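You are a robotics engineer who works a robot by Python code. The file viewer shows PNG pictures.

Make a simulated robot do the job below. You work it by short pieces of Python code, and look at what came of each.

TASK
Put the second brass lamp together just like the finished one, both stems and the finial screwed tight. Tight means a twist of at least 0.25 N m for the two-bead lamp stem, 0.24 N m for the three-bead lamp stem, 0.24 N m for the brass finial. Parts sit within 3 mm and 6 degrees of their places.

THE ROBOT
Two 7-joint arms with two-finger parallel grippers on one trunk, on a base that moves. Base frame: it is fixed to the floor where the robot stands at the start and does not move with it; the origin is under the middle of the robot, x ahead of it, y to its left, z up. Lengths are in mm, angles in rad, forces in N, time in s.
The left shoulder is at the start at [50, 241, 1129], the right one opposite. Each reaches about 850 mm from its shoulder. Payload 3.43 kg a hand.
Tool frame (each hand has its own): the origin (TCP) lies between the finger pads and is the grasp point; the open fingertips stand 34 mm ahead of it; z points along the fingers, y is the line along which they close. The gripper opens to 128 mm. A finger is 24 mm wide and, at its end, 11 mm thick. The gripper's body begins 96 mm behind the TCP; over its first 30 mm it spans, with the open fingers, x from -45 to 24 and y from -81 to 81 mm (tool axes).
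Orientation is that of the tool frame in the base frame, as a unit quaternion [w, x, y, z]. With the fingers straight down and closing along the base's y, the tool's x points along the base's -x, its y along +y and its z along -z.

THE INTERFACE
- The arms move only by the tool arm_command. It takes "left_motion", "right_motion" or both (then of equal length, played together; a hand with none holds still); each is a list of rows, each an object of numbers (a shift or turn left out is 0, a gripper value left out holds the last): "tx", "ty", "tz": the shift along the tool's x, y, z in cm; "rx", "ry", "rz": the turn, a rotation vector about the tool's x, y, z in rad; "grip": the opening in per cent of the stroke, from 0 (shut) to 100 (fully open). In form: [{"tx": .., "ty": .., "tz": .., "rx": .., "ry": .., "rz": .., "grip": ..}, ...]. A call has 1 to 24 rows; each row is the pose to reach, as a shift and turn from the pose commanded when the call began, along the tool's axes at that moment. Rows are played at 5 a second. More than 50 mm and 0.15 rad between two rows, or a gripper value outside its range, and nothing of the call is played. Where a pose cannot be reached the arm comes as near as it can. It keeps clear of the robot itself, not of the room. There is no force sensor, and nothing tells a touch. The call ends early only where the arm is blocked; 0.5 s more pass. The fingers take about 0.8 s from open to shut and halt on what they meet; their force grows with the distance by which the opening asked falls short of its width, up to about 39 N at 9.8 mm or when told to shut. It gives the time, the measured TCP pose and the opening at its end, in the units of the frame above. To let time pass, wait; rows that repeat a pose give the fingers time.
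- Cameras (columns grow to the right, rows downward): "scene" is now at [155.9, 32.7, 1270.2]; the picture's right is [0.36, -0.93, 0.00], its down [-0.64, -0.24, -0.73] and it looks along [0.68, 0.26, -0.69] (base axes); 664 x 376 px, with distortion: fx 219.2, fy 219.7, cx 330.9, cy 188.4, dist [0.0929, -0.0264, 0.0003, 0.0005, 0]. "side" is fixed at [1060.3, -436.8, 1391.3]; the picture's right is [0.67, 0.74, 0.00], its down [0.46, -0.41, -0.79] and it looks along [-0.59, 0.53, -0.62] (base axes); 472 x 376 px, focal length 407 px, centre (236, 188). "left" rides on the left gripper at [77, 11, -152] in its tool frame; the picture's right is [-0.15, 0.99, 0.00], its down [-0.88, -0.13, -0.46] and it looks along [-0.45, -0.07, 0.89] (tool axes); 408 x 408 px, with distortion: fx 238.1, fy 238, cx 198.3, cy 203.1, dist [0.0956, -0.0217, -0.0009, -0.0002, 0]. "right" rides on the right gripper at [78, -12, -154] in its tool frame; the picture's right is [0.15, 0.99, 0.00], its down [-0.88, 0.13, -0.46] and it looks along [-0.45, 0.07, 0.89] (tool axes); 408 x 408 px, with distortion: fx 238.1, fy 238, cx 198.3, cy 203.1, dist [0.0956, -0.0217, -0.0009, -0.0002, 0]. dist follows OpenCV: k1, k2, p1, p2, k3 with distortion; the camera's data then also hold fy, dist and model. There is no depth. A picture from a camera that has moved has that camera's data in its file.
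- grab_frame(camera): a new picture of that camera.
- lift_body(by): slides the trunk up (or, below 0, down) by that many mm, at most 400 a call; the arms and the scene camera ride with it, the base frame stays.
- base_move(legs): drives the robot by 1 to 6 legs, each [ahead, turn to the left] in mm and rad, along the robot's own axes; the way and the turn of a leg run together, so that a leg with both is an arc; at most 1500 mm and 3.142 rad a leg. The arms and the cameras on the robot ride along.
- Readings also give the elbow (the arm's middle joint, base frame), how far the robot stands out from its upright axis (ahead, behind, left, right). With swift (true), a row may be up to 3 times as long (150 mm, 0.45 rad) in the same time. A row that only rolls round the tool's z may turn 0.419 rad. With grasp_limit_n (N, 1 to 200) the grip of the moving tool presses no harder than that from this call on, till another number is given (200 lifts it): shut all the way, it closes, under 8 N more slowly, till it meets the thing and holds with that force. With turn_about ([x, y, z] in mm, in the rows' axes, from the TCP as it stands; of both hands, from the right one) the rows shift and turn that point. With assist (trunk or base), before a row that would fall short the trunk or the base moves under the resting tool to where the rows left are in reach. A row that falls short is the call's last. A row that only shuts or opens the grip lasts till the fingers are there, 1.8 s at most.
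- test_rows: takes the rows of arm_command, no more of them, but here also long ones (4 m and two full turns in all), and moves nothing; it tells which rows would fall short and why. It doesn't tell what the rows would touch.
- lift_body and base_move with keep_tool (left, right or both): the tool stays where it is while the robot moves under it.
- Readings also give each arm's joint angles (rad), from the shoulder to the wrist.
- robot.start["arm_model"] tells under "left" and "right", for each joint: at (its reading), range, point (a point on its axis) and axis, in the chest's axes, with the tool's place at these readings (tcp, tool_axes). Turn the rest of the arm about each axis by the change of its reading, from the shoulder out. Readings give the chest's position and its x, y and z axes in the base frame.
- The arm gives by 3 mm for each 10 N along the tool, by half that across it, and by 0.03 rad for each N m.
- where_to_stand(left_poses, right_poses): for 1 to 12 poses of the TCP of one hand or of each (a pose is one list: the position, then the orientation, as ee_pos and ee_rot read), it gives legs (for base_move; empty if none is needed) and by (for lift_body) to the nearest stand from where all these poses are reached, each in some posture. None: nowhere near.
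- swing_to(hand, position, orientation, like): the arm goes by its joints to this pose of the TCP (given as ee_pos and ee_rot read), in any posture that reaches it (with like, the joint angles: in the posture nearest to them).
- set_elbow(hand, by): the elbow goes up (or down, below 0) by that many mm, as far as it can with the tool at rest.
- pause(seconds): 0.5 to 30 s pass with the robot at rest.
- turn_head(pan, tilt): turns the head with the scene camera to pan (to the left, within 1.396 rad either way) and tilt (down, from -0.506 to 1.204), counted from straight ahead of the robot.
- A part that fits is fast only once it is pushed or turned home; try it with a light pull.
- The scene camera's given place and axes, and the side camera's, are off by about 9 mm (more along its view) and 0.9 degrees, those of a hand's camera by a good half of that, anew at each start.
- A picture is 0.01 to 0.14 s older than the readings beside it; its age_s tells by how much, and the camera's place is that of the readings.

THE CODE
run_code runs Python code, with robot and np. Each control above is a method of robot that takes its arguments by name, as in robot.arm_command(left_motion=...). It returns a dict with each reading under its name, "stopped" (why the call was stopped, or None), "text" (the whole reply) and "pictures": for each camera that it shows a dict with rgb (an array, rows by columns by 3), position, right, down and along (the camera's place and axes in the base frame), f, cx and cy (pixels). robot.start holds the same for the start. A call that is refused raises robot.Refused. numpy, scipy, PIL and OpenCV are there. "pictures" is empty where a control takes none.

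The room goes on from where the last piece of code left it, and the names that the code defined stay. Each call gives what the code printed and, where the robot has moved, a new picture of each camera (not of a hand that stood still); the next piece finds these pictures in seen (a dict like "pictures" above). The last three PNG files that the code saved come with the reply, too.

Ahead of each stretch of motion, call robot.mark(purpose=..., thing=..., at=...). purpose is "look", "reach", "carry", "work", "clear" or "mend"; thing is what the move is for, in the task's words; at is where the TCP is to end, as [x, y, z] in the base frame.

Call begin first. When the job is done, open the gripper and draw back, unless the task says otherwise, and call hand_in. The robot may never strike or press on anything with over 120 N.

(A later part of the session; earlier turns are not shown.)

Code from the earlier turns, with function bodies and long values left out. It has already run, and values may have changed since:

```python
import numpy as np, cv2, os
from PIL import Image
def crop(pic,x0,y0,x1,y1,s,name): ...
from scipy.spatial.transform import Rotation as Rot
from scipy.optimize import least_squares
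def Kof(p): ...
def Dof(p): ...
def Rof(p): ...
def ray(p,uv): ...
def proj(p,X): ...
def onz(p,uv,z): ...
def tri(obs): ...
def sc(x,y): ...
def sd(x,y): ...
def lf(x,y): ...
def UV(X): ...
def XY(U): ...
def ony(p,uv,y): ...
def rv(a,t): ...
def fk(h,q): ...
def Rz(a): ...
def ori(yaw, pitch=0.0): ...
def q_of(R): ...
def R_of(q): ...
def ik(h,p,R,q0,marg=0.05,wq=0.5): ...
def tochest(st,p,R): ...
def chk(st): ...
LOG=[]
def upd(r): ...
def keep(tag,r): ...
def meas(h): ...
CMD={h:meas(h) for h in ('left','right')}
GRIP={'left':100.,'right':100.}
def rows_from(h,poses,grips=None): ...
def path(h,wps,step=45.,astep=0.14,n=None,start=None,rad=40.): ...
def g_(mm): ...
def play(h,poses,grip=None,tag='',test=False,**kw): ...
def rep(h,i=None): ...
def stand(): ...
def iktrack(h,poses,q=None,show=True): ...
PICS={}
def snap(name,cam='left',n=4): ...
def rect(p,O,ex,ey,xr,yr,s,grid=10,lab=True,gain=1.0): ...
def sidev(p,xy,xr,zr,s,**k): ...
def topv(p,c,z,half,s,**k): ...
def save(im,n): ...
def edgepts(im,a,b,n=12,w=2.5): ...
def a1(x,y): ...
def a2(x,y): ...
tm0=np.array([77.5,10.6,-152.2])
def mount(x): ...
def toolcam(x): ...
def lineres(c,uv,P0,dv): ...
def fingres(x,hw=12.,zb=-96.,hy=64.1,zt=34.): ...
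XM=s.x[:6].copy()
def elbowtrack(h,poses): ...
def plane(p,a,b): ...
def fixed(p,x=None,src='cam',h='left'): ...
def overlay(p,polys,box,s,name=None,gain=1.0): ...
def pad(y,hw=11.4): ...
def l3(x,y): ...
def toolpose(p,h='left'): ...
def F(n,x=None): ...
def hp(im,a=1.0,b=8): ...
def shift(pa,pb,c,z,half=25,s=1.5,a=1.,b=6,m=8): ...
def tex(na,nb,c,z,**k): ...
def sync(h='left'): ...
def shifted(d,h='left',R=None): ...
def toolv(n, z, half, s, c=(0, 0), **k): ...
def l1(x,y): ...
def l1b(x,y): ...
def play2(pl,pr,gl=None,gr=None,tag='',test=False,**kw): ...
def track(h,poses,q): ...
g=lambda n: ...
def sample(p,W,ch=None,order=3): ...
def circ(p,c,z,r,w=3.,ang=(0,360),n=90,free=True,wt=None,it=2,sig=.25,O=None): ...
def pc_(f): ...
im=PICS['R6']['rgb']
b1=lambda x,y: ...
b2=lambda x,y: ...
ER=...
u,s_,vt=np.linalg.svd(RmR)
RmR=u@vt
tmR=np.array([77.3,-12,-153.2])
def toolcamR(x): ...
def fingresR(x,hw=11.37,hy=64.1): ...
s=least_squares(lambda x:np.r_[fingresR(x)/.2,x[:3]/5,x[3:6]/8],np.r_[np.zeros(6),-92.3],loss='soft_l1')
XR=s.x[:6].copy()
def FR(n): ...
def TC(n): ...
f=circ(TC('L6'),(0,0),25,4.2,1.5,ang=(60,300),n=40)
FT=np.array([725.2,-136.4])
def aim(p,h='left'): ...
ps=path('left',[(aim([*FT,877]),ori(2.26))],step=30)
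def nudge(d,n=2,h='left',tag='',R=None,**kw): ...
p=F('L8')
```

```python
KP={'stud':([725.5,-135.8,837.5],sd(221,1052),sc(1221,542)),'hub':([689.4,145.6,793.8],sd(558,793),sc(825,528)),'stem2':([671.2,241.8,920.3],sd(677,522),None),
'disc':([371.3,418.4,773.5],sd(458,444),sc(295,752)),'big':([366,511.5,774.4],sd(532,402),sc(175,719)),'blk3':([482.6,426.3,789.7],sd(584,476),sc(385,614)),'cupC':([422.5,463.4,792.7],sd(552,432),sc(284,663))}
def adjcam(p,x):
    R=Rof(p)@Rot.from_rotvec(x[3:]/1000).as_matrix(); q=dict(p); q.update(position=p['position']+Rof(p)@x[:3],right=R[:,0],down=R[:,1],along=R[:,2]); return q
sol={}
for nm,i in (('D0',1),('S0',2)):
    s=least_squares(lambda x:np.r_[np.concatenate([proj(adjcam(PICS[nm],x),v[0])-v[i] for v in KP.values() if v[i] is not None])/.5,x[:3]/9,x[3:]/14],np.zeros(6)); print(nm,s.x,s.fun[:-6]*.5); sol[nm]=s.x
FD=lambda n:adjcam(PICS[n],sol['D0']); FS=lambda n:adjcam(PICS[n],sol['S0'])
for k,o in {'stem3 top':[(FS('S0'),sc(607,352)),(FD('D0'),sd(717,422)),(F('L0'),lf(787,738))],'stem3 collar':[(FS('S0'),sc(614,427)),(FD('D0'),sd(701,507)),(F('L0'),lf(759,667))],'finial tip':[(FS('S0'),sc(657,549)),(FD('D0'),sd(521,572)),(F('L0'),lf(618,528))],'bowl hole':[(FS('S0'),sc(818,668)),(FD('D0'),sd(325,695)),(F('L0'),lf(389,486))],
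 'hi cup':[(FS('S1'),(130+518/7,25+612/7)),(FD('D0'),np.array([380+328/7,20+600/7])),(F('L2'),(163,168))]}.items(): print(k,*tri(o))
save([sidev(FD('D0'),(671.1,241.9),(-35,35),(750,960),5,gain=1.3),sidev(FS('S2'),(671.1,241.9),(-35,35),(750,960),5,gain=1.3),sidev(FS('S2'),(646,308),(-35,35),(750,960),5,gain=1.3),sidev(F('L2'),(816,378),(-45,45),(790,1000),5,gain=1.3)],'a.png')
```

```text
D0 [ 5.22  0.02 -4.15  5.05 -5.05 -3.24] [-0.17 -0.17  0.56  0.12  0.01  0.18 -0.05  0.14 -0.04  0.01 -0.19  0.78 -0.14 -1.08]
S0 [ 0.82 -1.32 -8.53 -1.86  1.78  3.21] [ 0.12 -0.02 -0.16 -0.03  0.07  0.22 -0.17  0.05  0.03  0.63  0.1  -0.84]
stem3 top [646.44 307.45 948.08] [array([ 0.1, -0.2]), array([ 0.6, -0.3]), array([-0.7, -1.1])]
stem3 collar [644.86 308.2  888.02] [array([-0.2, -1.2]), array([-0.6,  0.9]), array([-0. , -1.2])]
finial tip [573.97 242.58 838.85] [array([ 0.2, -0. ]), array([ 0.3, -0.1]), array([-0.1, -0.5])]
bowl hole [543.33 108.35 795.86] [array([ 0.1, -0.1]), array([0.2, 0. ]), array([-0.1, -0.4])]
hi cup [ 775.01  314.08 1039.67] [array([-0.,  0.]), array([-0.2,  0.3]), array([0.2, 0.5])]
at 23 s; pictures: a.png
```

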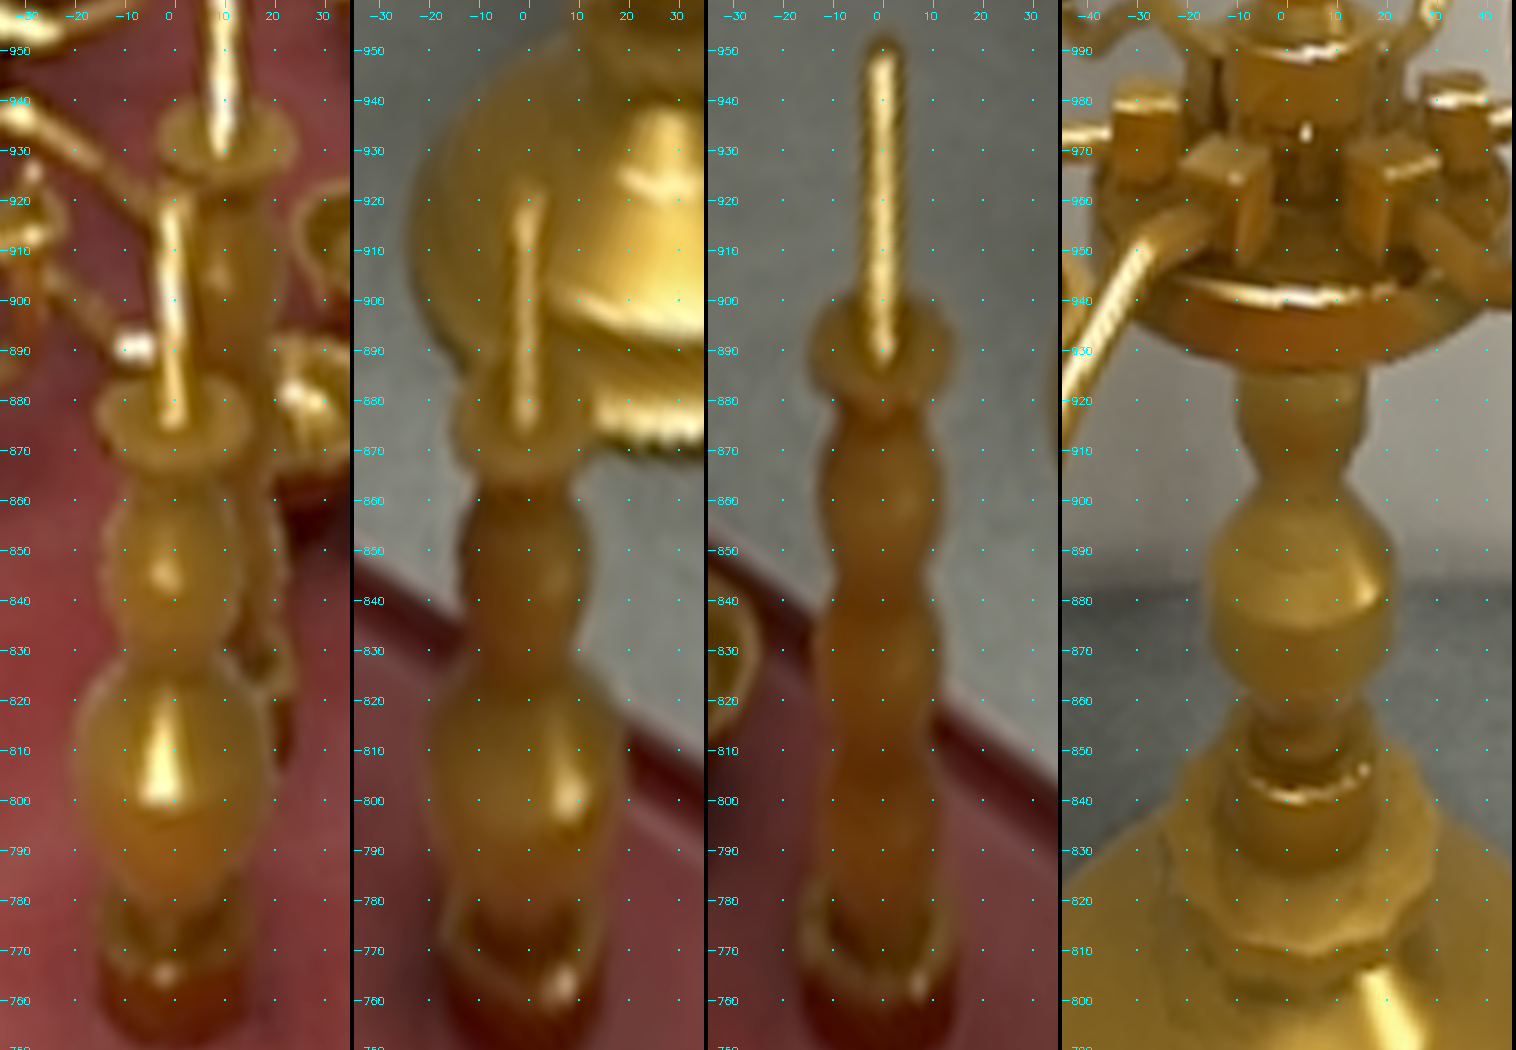

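```python
def off(h='left'): return CMD[h][0]-meas(h)[0]
OFF=np.array([3.2,0.4,-1.6])   # commanded minus measured, free air, near the foot
robot.mark(purpose='clear',thing='large scalloped disc',at=[725,-136,890])
a=shifted([0,0,2.5])
play('left',[a,a,a],grip=[62,66,66],tag='release disc')
robot.mark(purpose='reach',thing='two-bead lamp stem',at=[671,242,876])
c0=CMD['left'][0]
ps=path('left',[(c0+[0,0,55],ori(2.4)),([700,-20,960],ori(3.3)),([672,130,975],ori(4.3)),([672.5,242,972],ori(4.6))],astep=0.148)
print(len(ps)); r=play('left',ps,test=True)
if 'every row' in r['text']:
    play('left',ps,grip=[66]*5+[50]*(len(ps)-5),tag='above stem2')
    snap('L10'); snap('R10','right')
    S2=np.array([671.1,241.9])
    p=F('L10'); print(pc_(circ(p,S2,876.2,15,3)))
    save([topv(p,S2,876.2,30,10,grid=5),sidev(FR('R10'),FT,(-40,40),(780,870),7,gain=1.4,grid=5)],'a.png')
```

```text
[12] left t 24.1 pos [ 726.6 -135.9  846.5] err [-1.5 -0.2  0.6] rot err(base,mrad) [ 1.71  3.62 -2.78] open 65.9 q [1.527, 0.267, -1.662, 1.419, -1.593, 1.466, 0.304] chest [234.2, -158.9, 1130.4]
18
18 every row is in reach
[13] left t 28.3 pos [672.8 241.8 971.6] err [ 0.3 -0.2 -0.4] rot err(base,mrad) [-4.16  1.65  2.02] open 50.9 q [1.759, 1.293, -1.56, 1.754, -1.478, 1.747, 1.967] chest [233.4, -159.3, 1132.0]
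(670.81, 239.40) z 876.2 r 15.27 n 84/90 rms 0.20
at 28 s; pictures: scene, left, side, a.png
```

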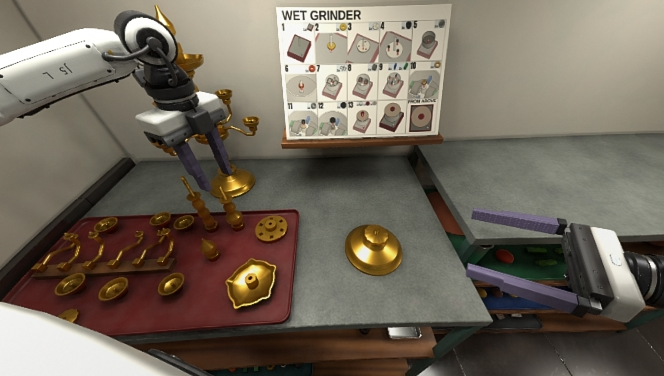

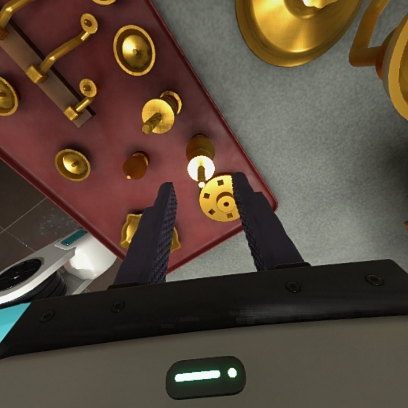

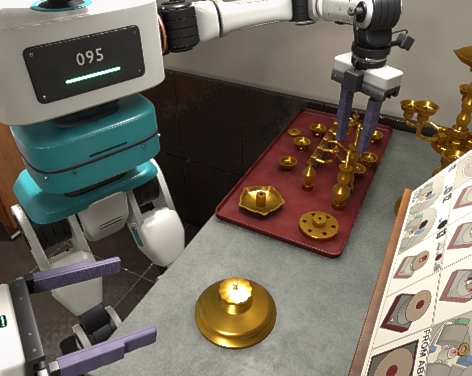

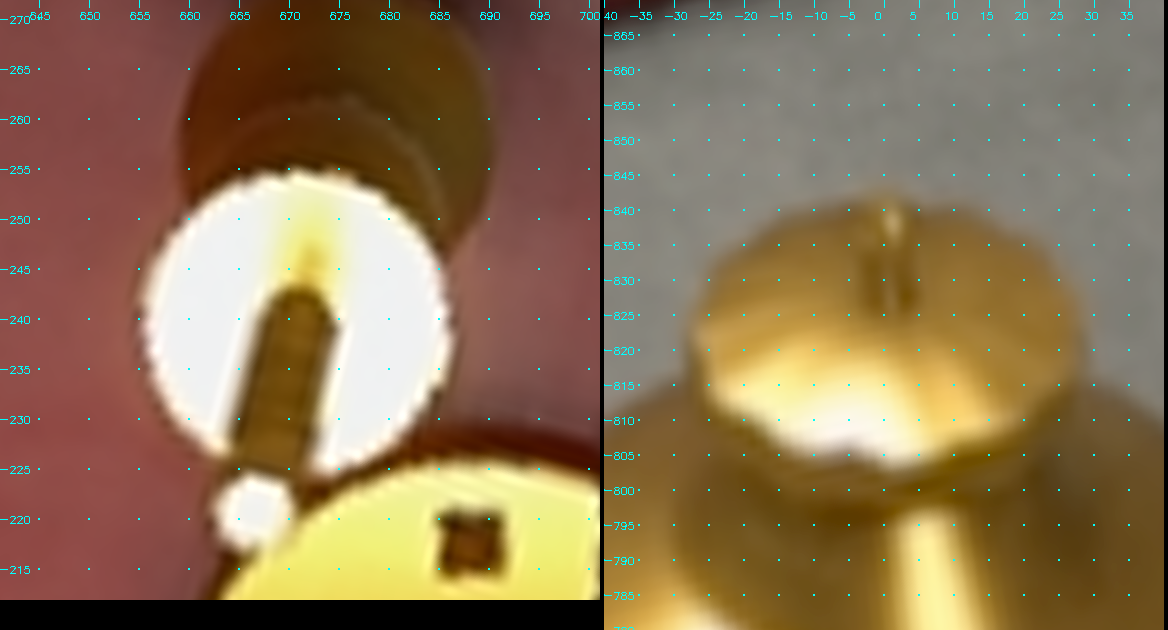

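```python
FEAT={'s2':[671,241,876.2,15.1],'s3':[645.5,307.5,888,14],'cA':[485.5,264,790,24],'cB':[442,368,790,24],'cC':[422.5,463.4,790,24],'cD':[625,368,790,24],'cE':[617,441,790,24],'cF':[560,555,790,24],
      'hubhole':[689.4,145.6,793.8,4.2],'neck':[725.5,-136,812,19],'sd':[371,418.5,773,4.2],'bd':[366,511.5,774,4.2]}
OBS=[]
def addobs(n,k,w=3.,ang=(0,360),wt=None,minfrac=.45,show=None):
    x=FEAT[k]; p=F(n)
    try:
        f=circ(p,x[:2],x[2],x[3],w,ang=ang,wt=wt,free=False,n=60); f=circ(p,f['c'],x[2],x[3],min(w,1.5),ang=ang,wt=wt,n=60)
    except Exception as e: print(n,k,'fail'); return
    ok=f['n']>=minfrac*f['N'] and abs(f['r']-x[3])<1; print(n,k,pc_(f),'' if ok else 'REJECT')
    if ok: OBS.append((n,k,f['uv']))
for n,ks in {'L0':['s2','s3','cA','cB','cC','cE','cF','hubhole','neck','sd'],'L1':['s2','hubhole','neck'],'L3b':['cC','cF','sd','bd'],'L4':['cC','sd','bd'],'L6':['neck'],'L10':['s2','s3','cA','cD','hubhole']}.items():
    for k in ks: addobs(n,k,w=3.5 if k[0]=='c' else 3,wt=(0,1,0) if k[0]=='c' else None)
ims=[overlay(F(n),[o[2] for o in OBS if o[0]==n],(0,0,408,290),2) for n in ('L0','L10')]
save(ims,'a.png')
```

```text
L0 s2 (671.38, 242.12) z 876.2 r 14.98 n 54/60 rms 0.20 
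L0 s3 (647.96, 308.27) z 888.0 r 14.87 n 46/60 rms 0.25 
L0 cA (485.86, 264.50) z 790.0 r 24.18 n 58/60 rms 0.23 
L0 cB (443.07, 368.80) z 790.0 r 24.02 n 60/60 rms 0.17 
L0 cC (423.35, 464.16) z 790.0 r 24.09 n 59/60 rms 0.20 
L0 cE (617.50, 440.80) z 790.0 r 24.33 n 41/60 rms 0.24 
L0 cF (559.92, 555.90) z 790.0 r 24.14 n 54/60 rms 0.19 
L0 hubhole (689.17, 145.54) z 793.8 r 4.11 n 60/60 rms 0.08 
L0 neck (726.46, -135.16) z 812.0 r 19.00 n 52/60 rms 0.27 
L0 sd (372.22, 418.15) z 773.0 r 4.30 n 60/60 rms 0.11 
L1 s2 (670.92, 241.46) z 876.2 r 15.03 n 55/60 rms 0.16 
L1 hubhole (688.92, 144.83) z 793.8 r 3.90 n 60/60 rms 0.16 
L1 neck (727.01, -135.30) z 812.0 r 18.96 n 50/60 rms 0.26 
L3b cC (422.27, 465.03) z 790.0 r 23.97 n 60/60 rms 0.09 
L3b cF (557.89, 555.64) z 790.0 r 23.83 n 41/60 rms 0.11 
L3b sd (371.10, 418.75) z 773.0 r 4.15 n 60/60 rms 0.12 
L3b bd (366.25, 511.59) z 774.0 r 4.19 n 60/60 rms 0.10 
L4 cC (422.39, 463.33) z 790.0 r 23.93 n 60/60 rms 0.08 
L4 sd (371.22, 417.00) z 773.0 r 4.25 n 60/60 rms 0.07 
L4 bd (366.39, 509.85) z 774.0 r 4.32 n 60/60 rms 0.10 
L6 neck (725.14, -136.35) z 812.0 r 19.02 n 54/60 rms 0.27 
L10 s2 (670.81, 239.41) z 876.2 r 15.27 n 58/60 rms 0.21 
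L10 s3 (645.22, 304.56) z 888.0 r 15.19 n 49/60 rms 0.13 REJECT
L10 cA (485.08, 261.94) z 790.0 r 23.97 n 60/60 rms 0.19 
L10 cD (625.01, 368.71) z 790.0 r 24.06 n 60/60 rms 0.11 
L10 hubhole (688.64, 143.03) z 793.8 r 4.11 n 60/60 rms 0.09
at 28 s; pictures: a.png
```

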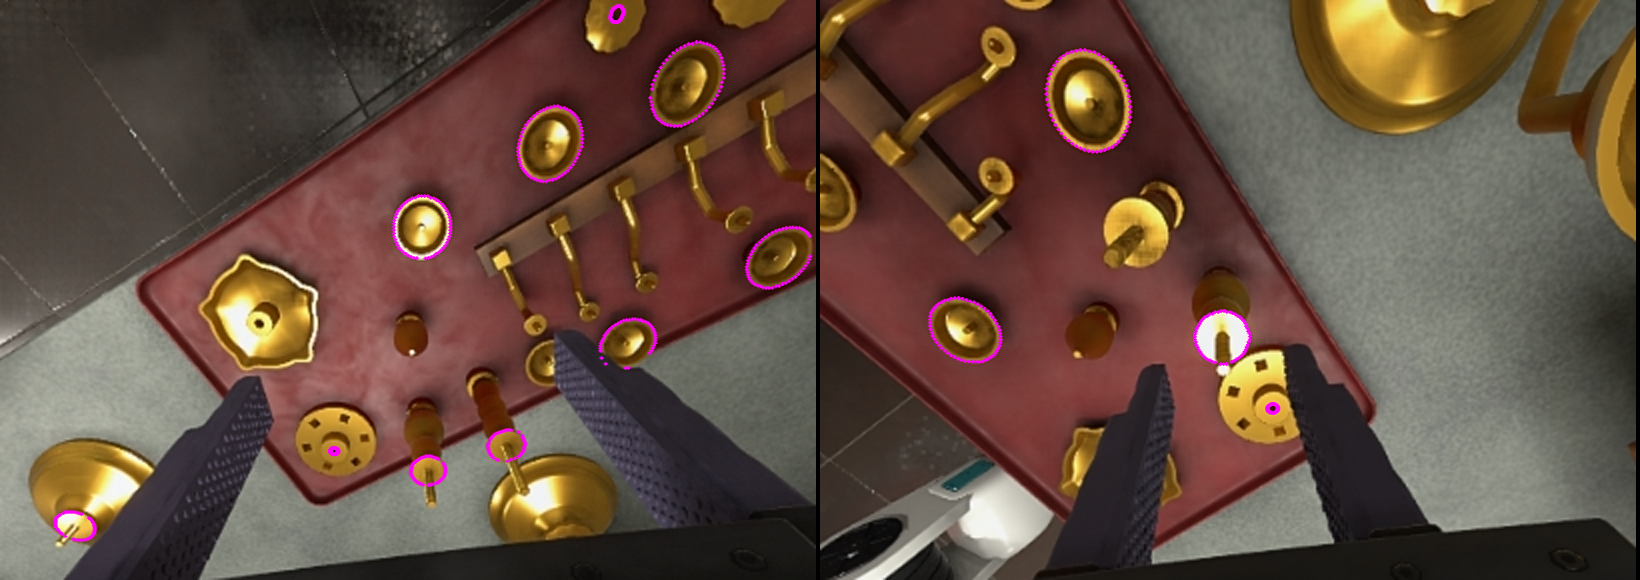

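```python
FEAT['s3'][3]=15; addobs('L10','s3')
def BA(views=None,freeX=True,sp=1.0,sr=1.5,verbose=True,feats=None):
    global XM
    obs=[o for o in OBS if (views is None or o[0] in views) and (feats is None or o[1] in feats)]
    vs=sorted({o[0] for o in obs}); ks=sorted({o[1] for o in obs})
    base={n:toolpose(PICS[n]) for n in vs}
    c0=toolcam(XM); rays=[ray(c0,o[2])@Rof(c0) for o in obs]
    x0=np.r_[XM,np.concatenate([PICS[n].get('adj',np.zeros(6)) for n in vs]),np.concatenate([FEAT[k] for k in ks])]
    f0=np.array([FEAT[k] for k in ks]); X0=XM.copy()
    def res(x):
        t,Rm=mount(x[:6]); A=x[6:6+6*len(vs)].reshape(-1,6); Fe=x[6+6*len(vs):].reshape(-1,4); out=[]; cams={}
        for n,a in zip(vs,A):
            pc,Rc=base[n]; Rc=Rot.from_rotvec(a[3:]/1000).as_matrix()@Rc; cams[n]=(pc+a[:3]+Rc@t,Rc@Rm)
        for o,d in zip(obs,rays):
            C,R=cams[o[0]]; f=Fe[ks.index(o[1])]; dw=d@R.T; l=(f[2]-C[2])/dw[:,2]; Q=C[:2]+dw[:,:2]*l[:,None]
            out.append((np.linalg.norm(Q-f[:2],axis=1)-f[3])/l*238/(0.12*np.sqrt(len(d)/3)))
        out.append((A[:,:3]/sp).ravel()); out.append((A[:,3:]/sr).ravel())
        out.append(fingres(x[:6],11.37,-92.34)/.5 if freeX else (x[:6]-X0)*100)
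        cz=[Fe[i,2:] for i,k in enumerate(ks) if k in('cA','cB','cC','cD','cE','cF')]
        if len(cz)>1: out.append(((np.array(cz)-np.mean(cz,0))/.1).ravel())
        out.append(((Fe-f0)/[20,20,5,3]).ravel())
        return np.concatenate(out)
    s=least_squares(res,x0); x=s.x; sd_=np.sqrt(np.diag(np.linalg.inv(s.jac.T@s.jac)))
    if freeX: XM=x[:6].copy()
    for i,n in enumerate(vs):
        PICS[n]['adj']=x[6+6*i:12+6*i].copy()
        if verbose:
            p=PICS[n]; Rc=base[n][1]; s_=p['state']; A=np.array(s_['chest axes']).T
            print(n,p['adj'],'cam-tcp',p['position']-Rc@tm0-base[n][0],'fk-tcp',A@fk('left',s_['left_joint angles'])[0]+s_['chest position']-base[n][0])
    for i,k in enumerate(ks):
        j=6+6*len(vs)+4*i; FEAT[k]=list(x[j:j+4])
        if verbose: print(k,x[j:j+4],sd_[j:j+4])
    print('XM',XM,sd_[:6],'cost',round(s.cost,1))
BA()
```

```text
L10 s3 (645.18, 304.49) z 888.0 r 15.24 n 55/60 rms 0.13 
L0 [ 0.01 -0.61 -0.31  0.29  0.8  -0.35] cam-tcp [-1.   -0.26 -0.31] fk-tcp [-0.37  0.13 -0.18]
L1 [-0.38 -0.34  0.18 -0.06  0.02 -0.85] cam-tcp [ 0.36 -1.62 -0.02] fk-tcp [ 0.46 -0.76  1.76]
L10 [-0.62  1.6  -0.67 -1.08 -0.54  0.42] cam-tcp [-0.28 -1.66  0.61] fk-tcp [-0.99  0.73 -0.72]
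L3b [ 0.19 -1.    0.94 -0.02 -0.59  0.4 ] cam-tcp [-3.36 -1.81 -0.28] fk-tcp [-0.84 -0.56  1.2 ]
L4 [ 0.25  0.56  0.5   0.   -0.09 -0.09] cam-tcp [-3.66 -0.31 -0.34] fk-tcp [-0.96  0.95  2.36]
L6 [ 0.56 -0.21 -0.52 -0.03 -0.1   0.04] cam-tcp [-2.69  0.34 -1.55] fk-tcp [0.71 0.95 0.06]
bd [366.47 510.68 773.31   4.31] [0.74 0.84 1.66 0.06]
cA [484.89 263.97 789.61  24.04] [0.48 0.5  0.78 0.08]
cB [442.31 368.35 789.6   24.06] [0.52 0.54 0.78 0.1 ]
cC [422.73 463.86 789.59  24.08] [0.56 0.61 0.78 0.08]
cD [624.6  370.62 789.6   24.05] [0.57 0.57 0.78 0.09]
cE [616.52 439.94 789.6   24.11] [0.63 0.63 0.78 0.11]
cF [559.28 555.02 789.6   24.04] [0.64 0.8  0.78 0.09]
hubhole [688.1  144.79 792.76   4.05] [0.57 0.54 0.81 0.07]
neck [ 725.91 -136.78  810.09   19.09] [0.75 0.81 1.11 0.1 ]
s2 [670.28 241.41 875.97  15.13] [0.54 0.49 0.68 0.07]
s3 [645.28 306.7  890.71  14.92] [0.53 0.49 0.69 0.07]
sd [371.55 417.44 773.74   4.22] [0.61 0.57 0.97 0.05]
XM [ 8.9  -2.89 -8.22 -5.21 -3.65  5.73] [0.22 0.32 0.13 1.12 1.46 1.56] cost 56.0
at 28 s; pictures: none, as the robot has not moved
```

```python
def rel(n,X): return np.array(X,float)-F(n)['tcp']
d=rel('L10',[*FEAT['s2'][:2],876]); print(d)
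tg=shifted(d); ps=path('left',[(CMD['left'][0]+[d[0],d[1],-25],tg[1]),tg],step=35)
play('left',ps,grip=[50]*(len(ps)-1)+[46],tag='at stem2')
r=play('left',[tg],grip=[0],tag='grip stem2',grasp_limit_n=32)
snap('L11')
f=circ(TC('L11'),(0,0),0,15,3,ang=[(-50,50),(130,160),(200,230)],free=False); print(pc_(f))
save([toolv('L11',0,35,10,grid=5,gain=1.3)],'a.png')
```

```text
[ -1.9   -1.99 -94.93]
[14] left t 29.7 pos [668.7 239.5 878.1] err [-1.9  -0.51  1.03] rot err(base,mrad) [ 1.33 -1.49  2.02] open 46.1 q [1.581, 1.319, -1.658, 1.806, -1.588, 1.494, 1.983] chest [234.3, -159.2, 1137.8]
[15] left t 30.7 pos [668.9 239.5 878.6] err [-1.7  -0.51  1.53] rot err(base,mrad) [-0.16 -2.82  2.02] open 29.4 q [1.581, 1.319, -1.656, 1.806, -1.588, 1.494, 1.983] chest [234.3, -159.2, 1137.8]
(1.49, 0.00) z 0.0 r 15.00 n 28/39 rms 0.28
at 31 s; pictures: scene, left, side, a.png
```

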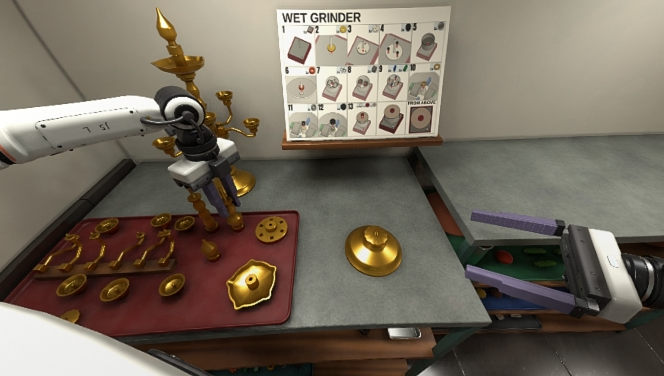

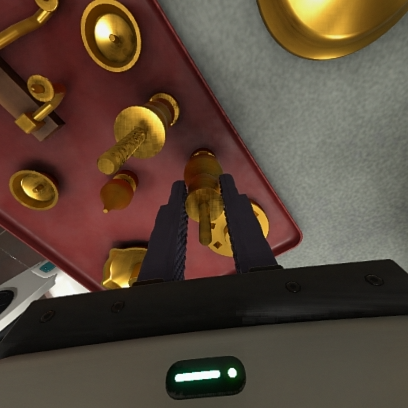

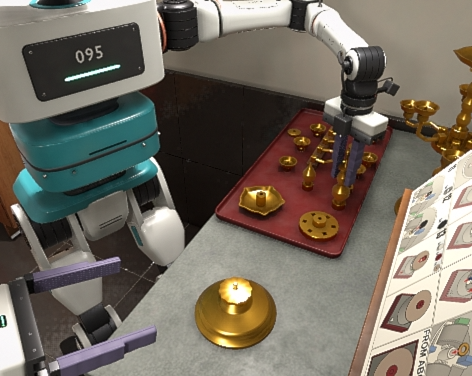

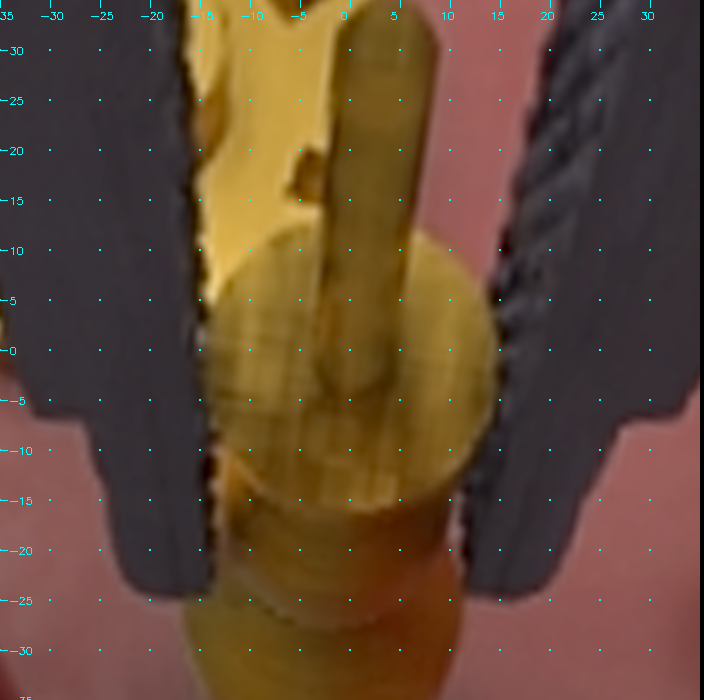

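```python
def locate(n,ks,**kw):
    global OBS
    OBS=[o for o in OBS if o[0]!=n]
    for k in ks: addobs(n,k,w=3.5,wt=(0,1,0) if k[0]=='c' else None)
    p=PICS[n]; obs=[o for o in OBS if o[0]==n]
    def res(a):
        p['adj']=a; q=F(n); out=[]
        for _,k,uv in obs:
            f=FEAT[k]; Q=onz(q,uv,f[2]); l=np.linalg.norm(Q-q['position'],axis=1)
            out.append((np.linalg.norm(Q[:,:2]-f[:2],axis=1)-f[3])/l*238/(0.12*np.sqrt(len(uv)/3)))
        return np.r_[np.concatenate(out),a[:3]/1.2,a[3:]/1.5]
    s=least_squares(res,np.zeros(6),diff_step=None,x_scale=1.0); p['adj']=s.x; print(n,'adj',s.x,'tcp',F(n)['tcp']); return F(n)
p=locate('L11',['s3','cA','cD'])
def intool(p,X): return p['Rt'].T@(np.array(X,float)-p['tcp'])
print(intool(p,FEAT['s2'][:3]),intool(p,[*FEAT['s2'][:2],763]))
zc=intool(p,FEAT['s2'][:3])[2]
f=circ(TC('L11'),(0,0),zc,15.1,3,ang=[(-50,50),(130,160),(200,230)],free=False); print('collar',pc_(f))
f=circ(TC('L11'),(0,0),zc-44.3,3.4,2,ang=(70,290),free=False); print('stud',pc_(f))
save([toolv('L11',zc+100,30,12,grid=5,gain=1.5),toolv('L11',zc-44.3,15,24,grid=5,gain=1.5)],'a.png')
c0=CMD['left'][0]
ps=path('left',[(c0+[0,0,95],ori(4.6)),([700,50,1010],ori(4.75)),([727.5,-136,975],ori(4.85))])
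elbowtrack('left',ps); play('left',ps,test=True)
```

```text
L11 s3 (645.08, 305.16) z 890.7 r 15.09 n 52/60 rms 0.12 
L11 cA (483.73, 262.39) z 789.6 r 24.06 n 60/60 rms 0.16 
L11 cD (624.45, 369.67) z 789.6 r 24.16 n 50/60 rms 0.09 
L11 adj [-0.18  1.33 -1.43 -0.65 -0.56  0.58] tcp [668.72 240.83 877.17]
[0.74 1.48 1.21] [  0.71   1.09 114.18]
collar (0.84, -0.08) z 1.2 r 15.10 n 27/39 rms 0.25
stud (0.57, -0.70) z -43.1 r 3.40 n 52/55 rms 0.25
[671. 240. 903.] [ 1.62  1.32 -1.63  1.8  -1.56  1.56  1.98] 0.0 elbow uv [ 508.  199. 1142.]
[671. 240. 946.] [ 1.7   1.31 -1.58  1.79 -1.51  1.67  1.98] 0.0 elbow uv [ 509.  198. 1150.]
[674. 217. 977.] [ 1.75  1.25 -1.55  1.79 -1.47  1.74  2.06] 0.0 elbow uv [ 521.  186. 1159.]
[681. 175. 985.] [ 1.76  1.16 -1.55  1.81 -1.45  1.75  2.21] 0.0 elbow uv [ 540.  164. 1166.]
[687. 133. 993.] [ 1.78  1.05 -1.54  1.81 -1.42  1.75  2.35] 0.0 elbow uv [ 559.  138. 1173.]
[ 694.   92. 1002.] [ 1.79  0.94 -1.53  1.79 -1.4   1.75  2.48] 0.0 elbow uv [ 575.  108. 1181.]
[ 700.   49. 1008.] [ 1.8   0.82 -1.53  1.75 -1.38  1.74  2.59] 0.0 elbow uv [ 589.   74. 1189.]
[ 706.    7. 1002.] [ 1.78  0.7  -1.54  1.7  -1.39  1.71  2.69] 0.0 elbow uv [ 599.   39. 1191.]
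[713. -35. 994.] [ 1.77  0.58 -1.55  1.64 -1.39  1.69  2.77] 0.0 elbow uv [ 606.    1. 1192.]
[719. -77. 986.] [ 1.75  0.45 -1.56  1.56 -1.41  1.66  2.83] 0.0 elbow uv [ 608.  -38. 1191.]
[ 725. -119.  978.] [ 1.74  0.32 -1.57  1.45 -1.42  1.65  2.87] 0.0 elbow uv [ 605.  -78. 1189.]
[ 728. -136.  975.] [ 1.74  0.27 -1.57  1.41 -1.42  1.64  2.89] 0.0 elbow uv [ 602.  -94. 1188.]
12 every row is in reach
at 31 s; pictures: scene, side, a.png
```

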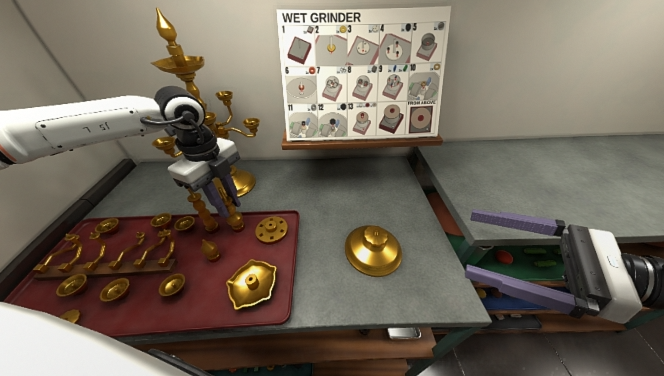

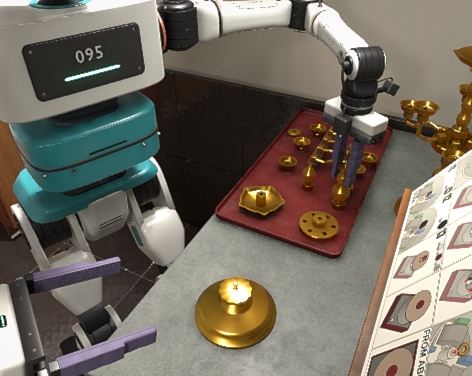

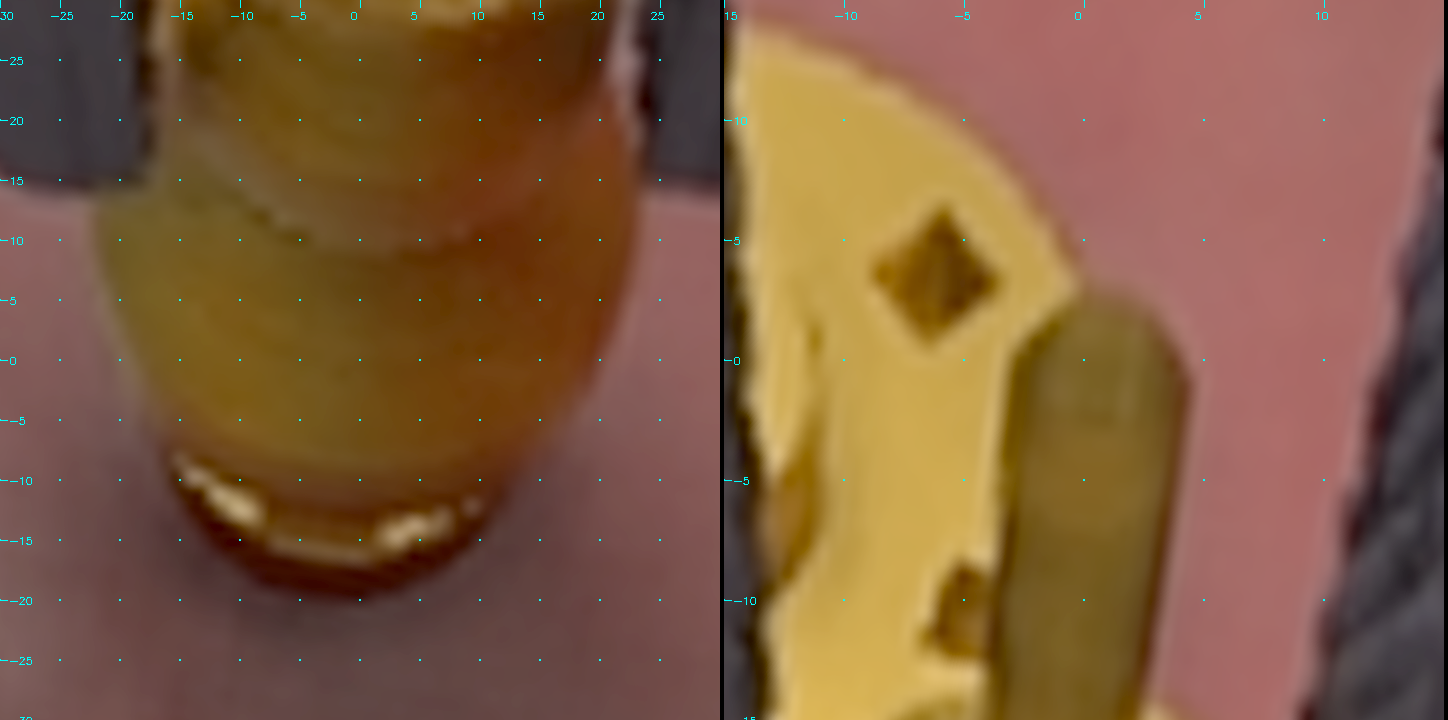

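```python
robot.mark(purpose='carry',thing='two-bead lamp stem',at=[726,-136,945])
ps=path('left',[(c0+[0,0,95],ori(4.6)),([700,50,1000],ori(4.75)),([725,-125,985],ori(4.85)),([727.5,-136.5,961],ori(4.85))])
play('left',ps,tag='stem2 above foot')
snap('L12'); snap('R12','right'); snap('S12','scene'); snap('D12','side')
FT=np.array([725.8,-136.6])
p=F('L12'); print(p['tcp'],'rim',pc_(circ(p,FT,765,74.44,3,ang=(10,200),wt=(0,0,-1),free=False)),pc_(circ(p,FT,765,74.44,3,ang=(10,200),wt=(0,0,-1))))
save([sidev(FR('R12'),FT,(-35,35),(800,980),5,gain=1.4,grid=10),sidev(FS('S12'),FT,(-35,35),(800,980),5,gain=1.4,grid=10),sidev(FD('D12'),FT,(-35,35),(800,980),5,gain=1.4,grid=10)],'a.png')
save([toolv('L12',zc+100,30,12,grid=5,gain=1.5),toolv('L12',zc-44.3,15,24,grid=5,gain=1.5)],'b.png')
```

```text
[16] left t 33.5 pos [ 726.1 -135.8  963.2] err [-1.4  0.7  2.2] rot err(base,mrad) [ 2.63  3.02 -0.34] open 0.1 q [1.702, 0.269, -1.569, 1.415, -1.45, 1.63, 2.892] chest [234.1, -159.9, 1138.6]
[ 726.1 -135.8  963.2] rim (725.85, -136.02) z 765.0 r 74.44 n 47/47 rms 0.15 (725.87, -136.17) z 765.0 r 74.56 n 47/47 rms 0.14
at 34 s; pictures: scene, left, side, a.png, b.png
```

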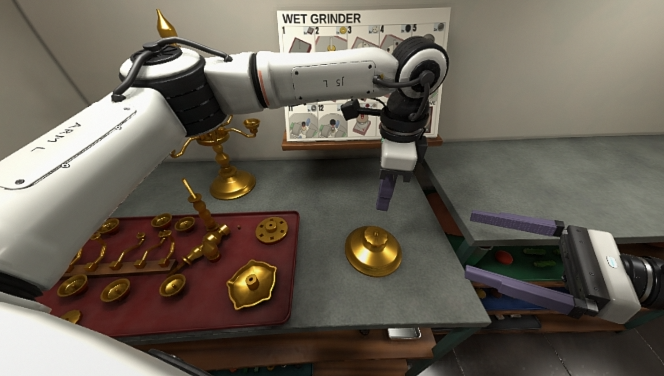

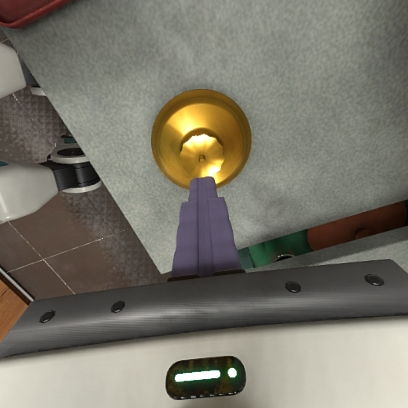

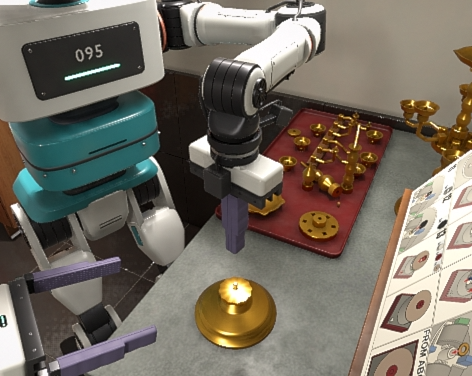

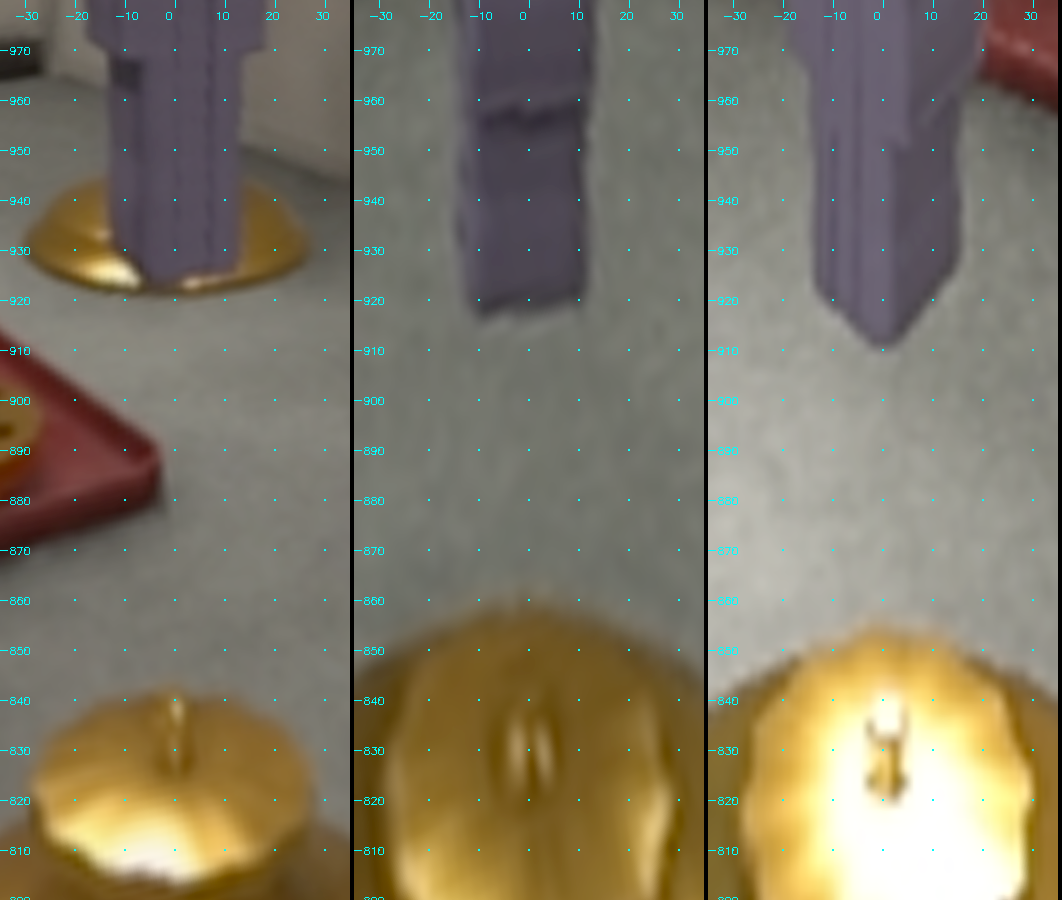

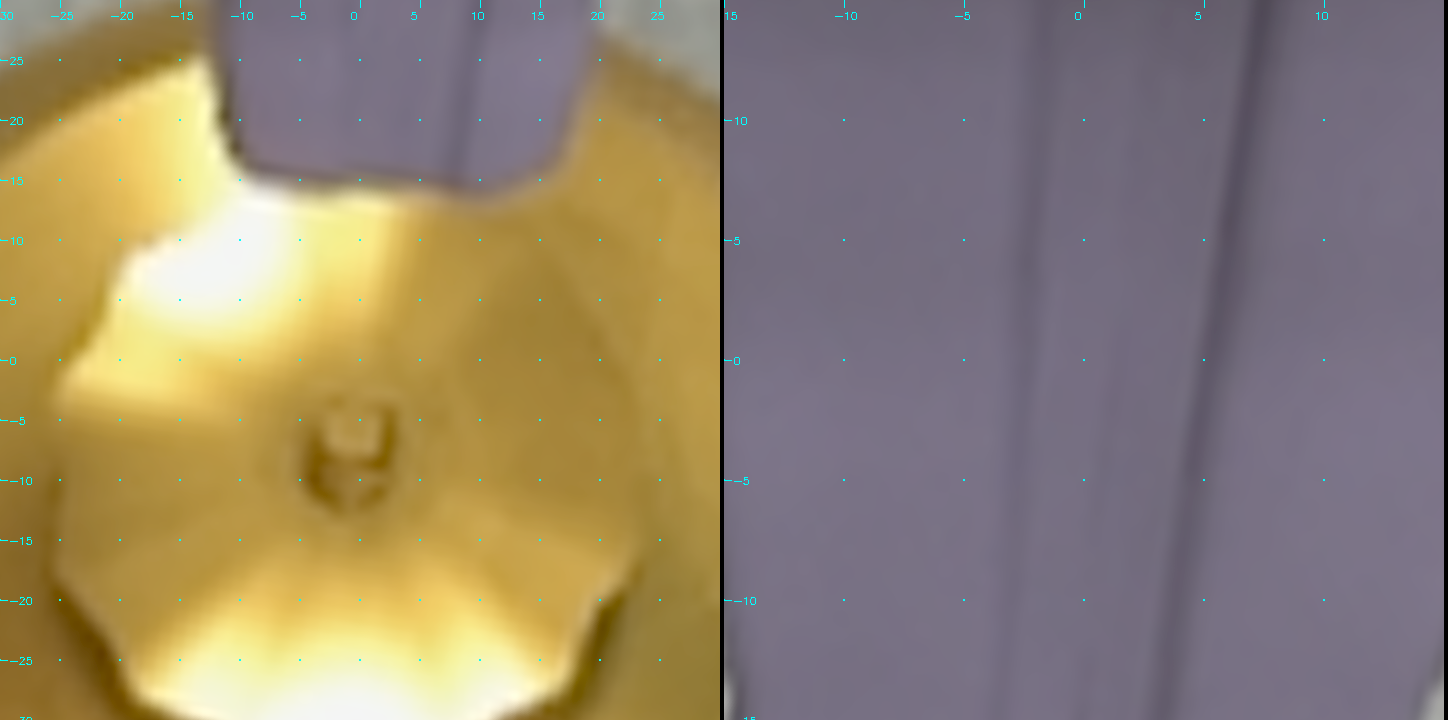

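```python
crop(PICS['S12'],130,160,300,320,6,'a1.png'); crop(PICS['S2'],130,160,300,320,6,'a2.png')
crop(PICS['D12'],260,110,400,250,6,'b1.png'); crop(PICS['D2'],260,110,400,250,6,'b2.png')
crop(PICS['R12'],40,40,200,150,8,'c.png')
save([np.array(Image.open('a1.png'))[:,:800],np.array(Image.open('a2.png'))[:,:800]],'a.png')
save([np.array(Image.open('b1.png')),np.array(Image.open('b2.png'))],'b.png')
crop(PICS['R12'],40,40,200,150,8,'c.png')
print(LOG[-1][1]); print(GRIP)
```

```text
{'stopped': None, 'time_s': 33.5, 'left_ee_pos': [726.1, -135.8, 963.2], 'left_ee_rot': [-0.002, 0.657, 0.754, 0.0], 'left_opening': 0.1, 'left_joint angles': [1.702, 0.269, -1.569, 1.415, -1.45, 1.63, 2.892], 'left_elbow': [592.8, 132.7, 1177.5], 'right_ee_pos': [693.2, -334.0, 930.5], 'right_ee_rot': [-0.403, 0.597, 0.504, 0.476], 'right_opening': 128.2, 'right_joint angles': [0.873, 1.126, -1.159, 1.669, -0.438, 0.902, -1.648], 'right_elbow': [386.2, -678.6, 1051.1], "left joints allow a turn about the tool's z of": [5.76, -0.175], 'trunk travel left (down, up)': [-308.0, 93.0], 'robot x, y, heading': [235.4, -156.8, -0.035], 'stands out': [560.0, 280.0, 363.0, 579.0], 'chest position': [234.1, -159.9, 1138.6], 'chest axes': [[0.9994, -0.0345, 0.0], [0.0345, 0.9994, 0.0001], [0.0, -0.0001, 1.0]], 'head pan, tilt': [0.365, 0.756]}
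{'left': 0.0, 'right': 100.0}
at 34 s; pictures: a.png, b.png, c.png
```

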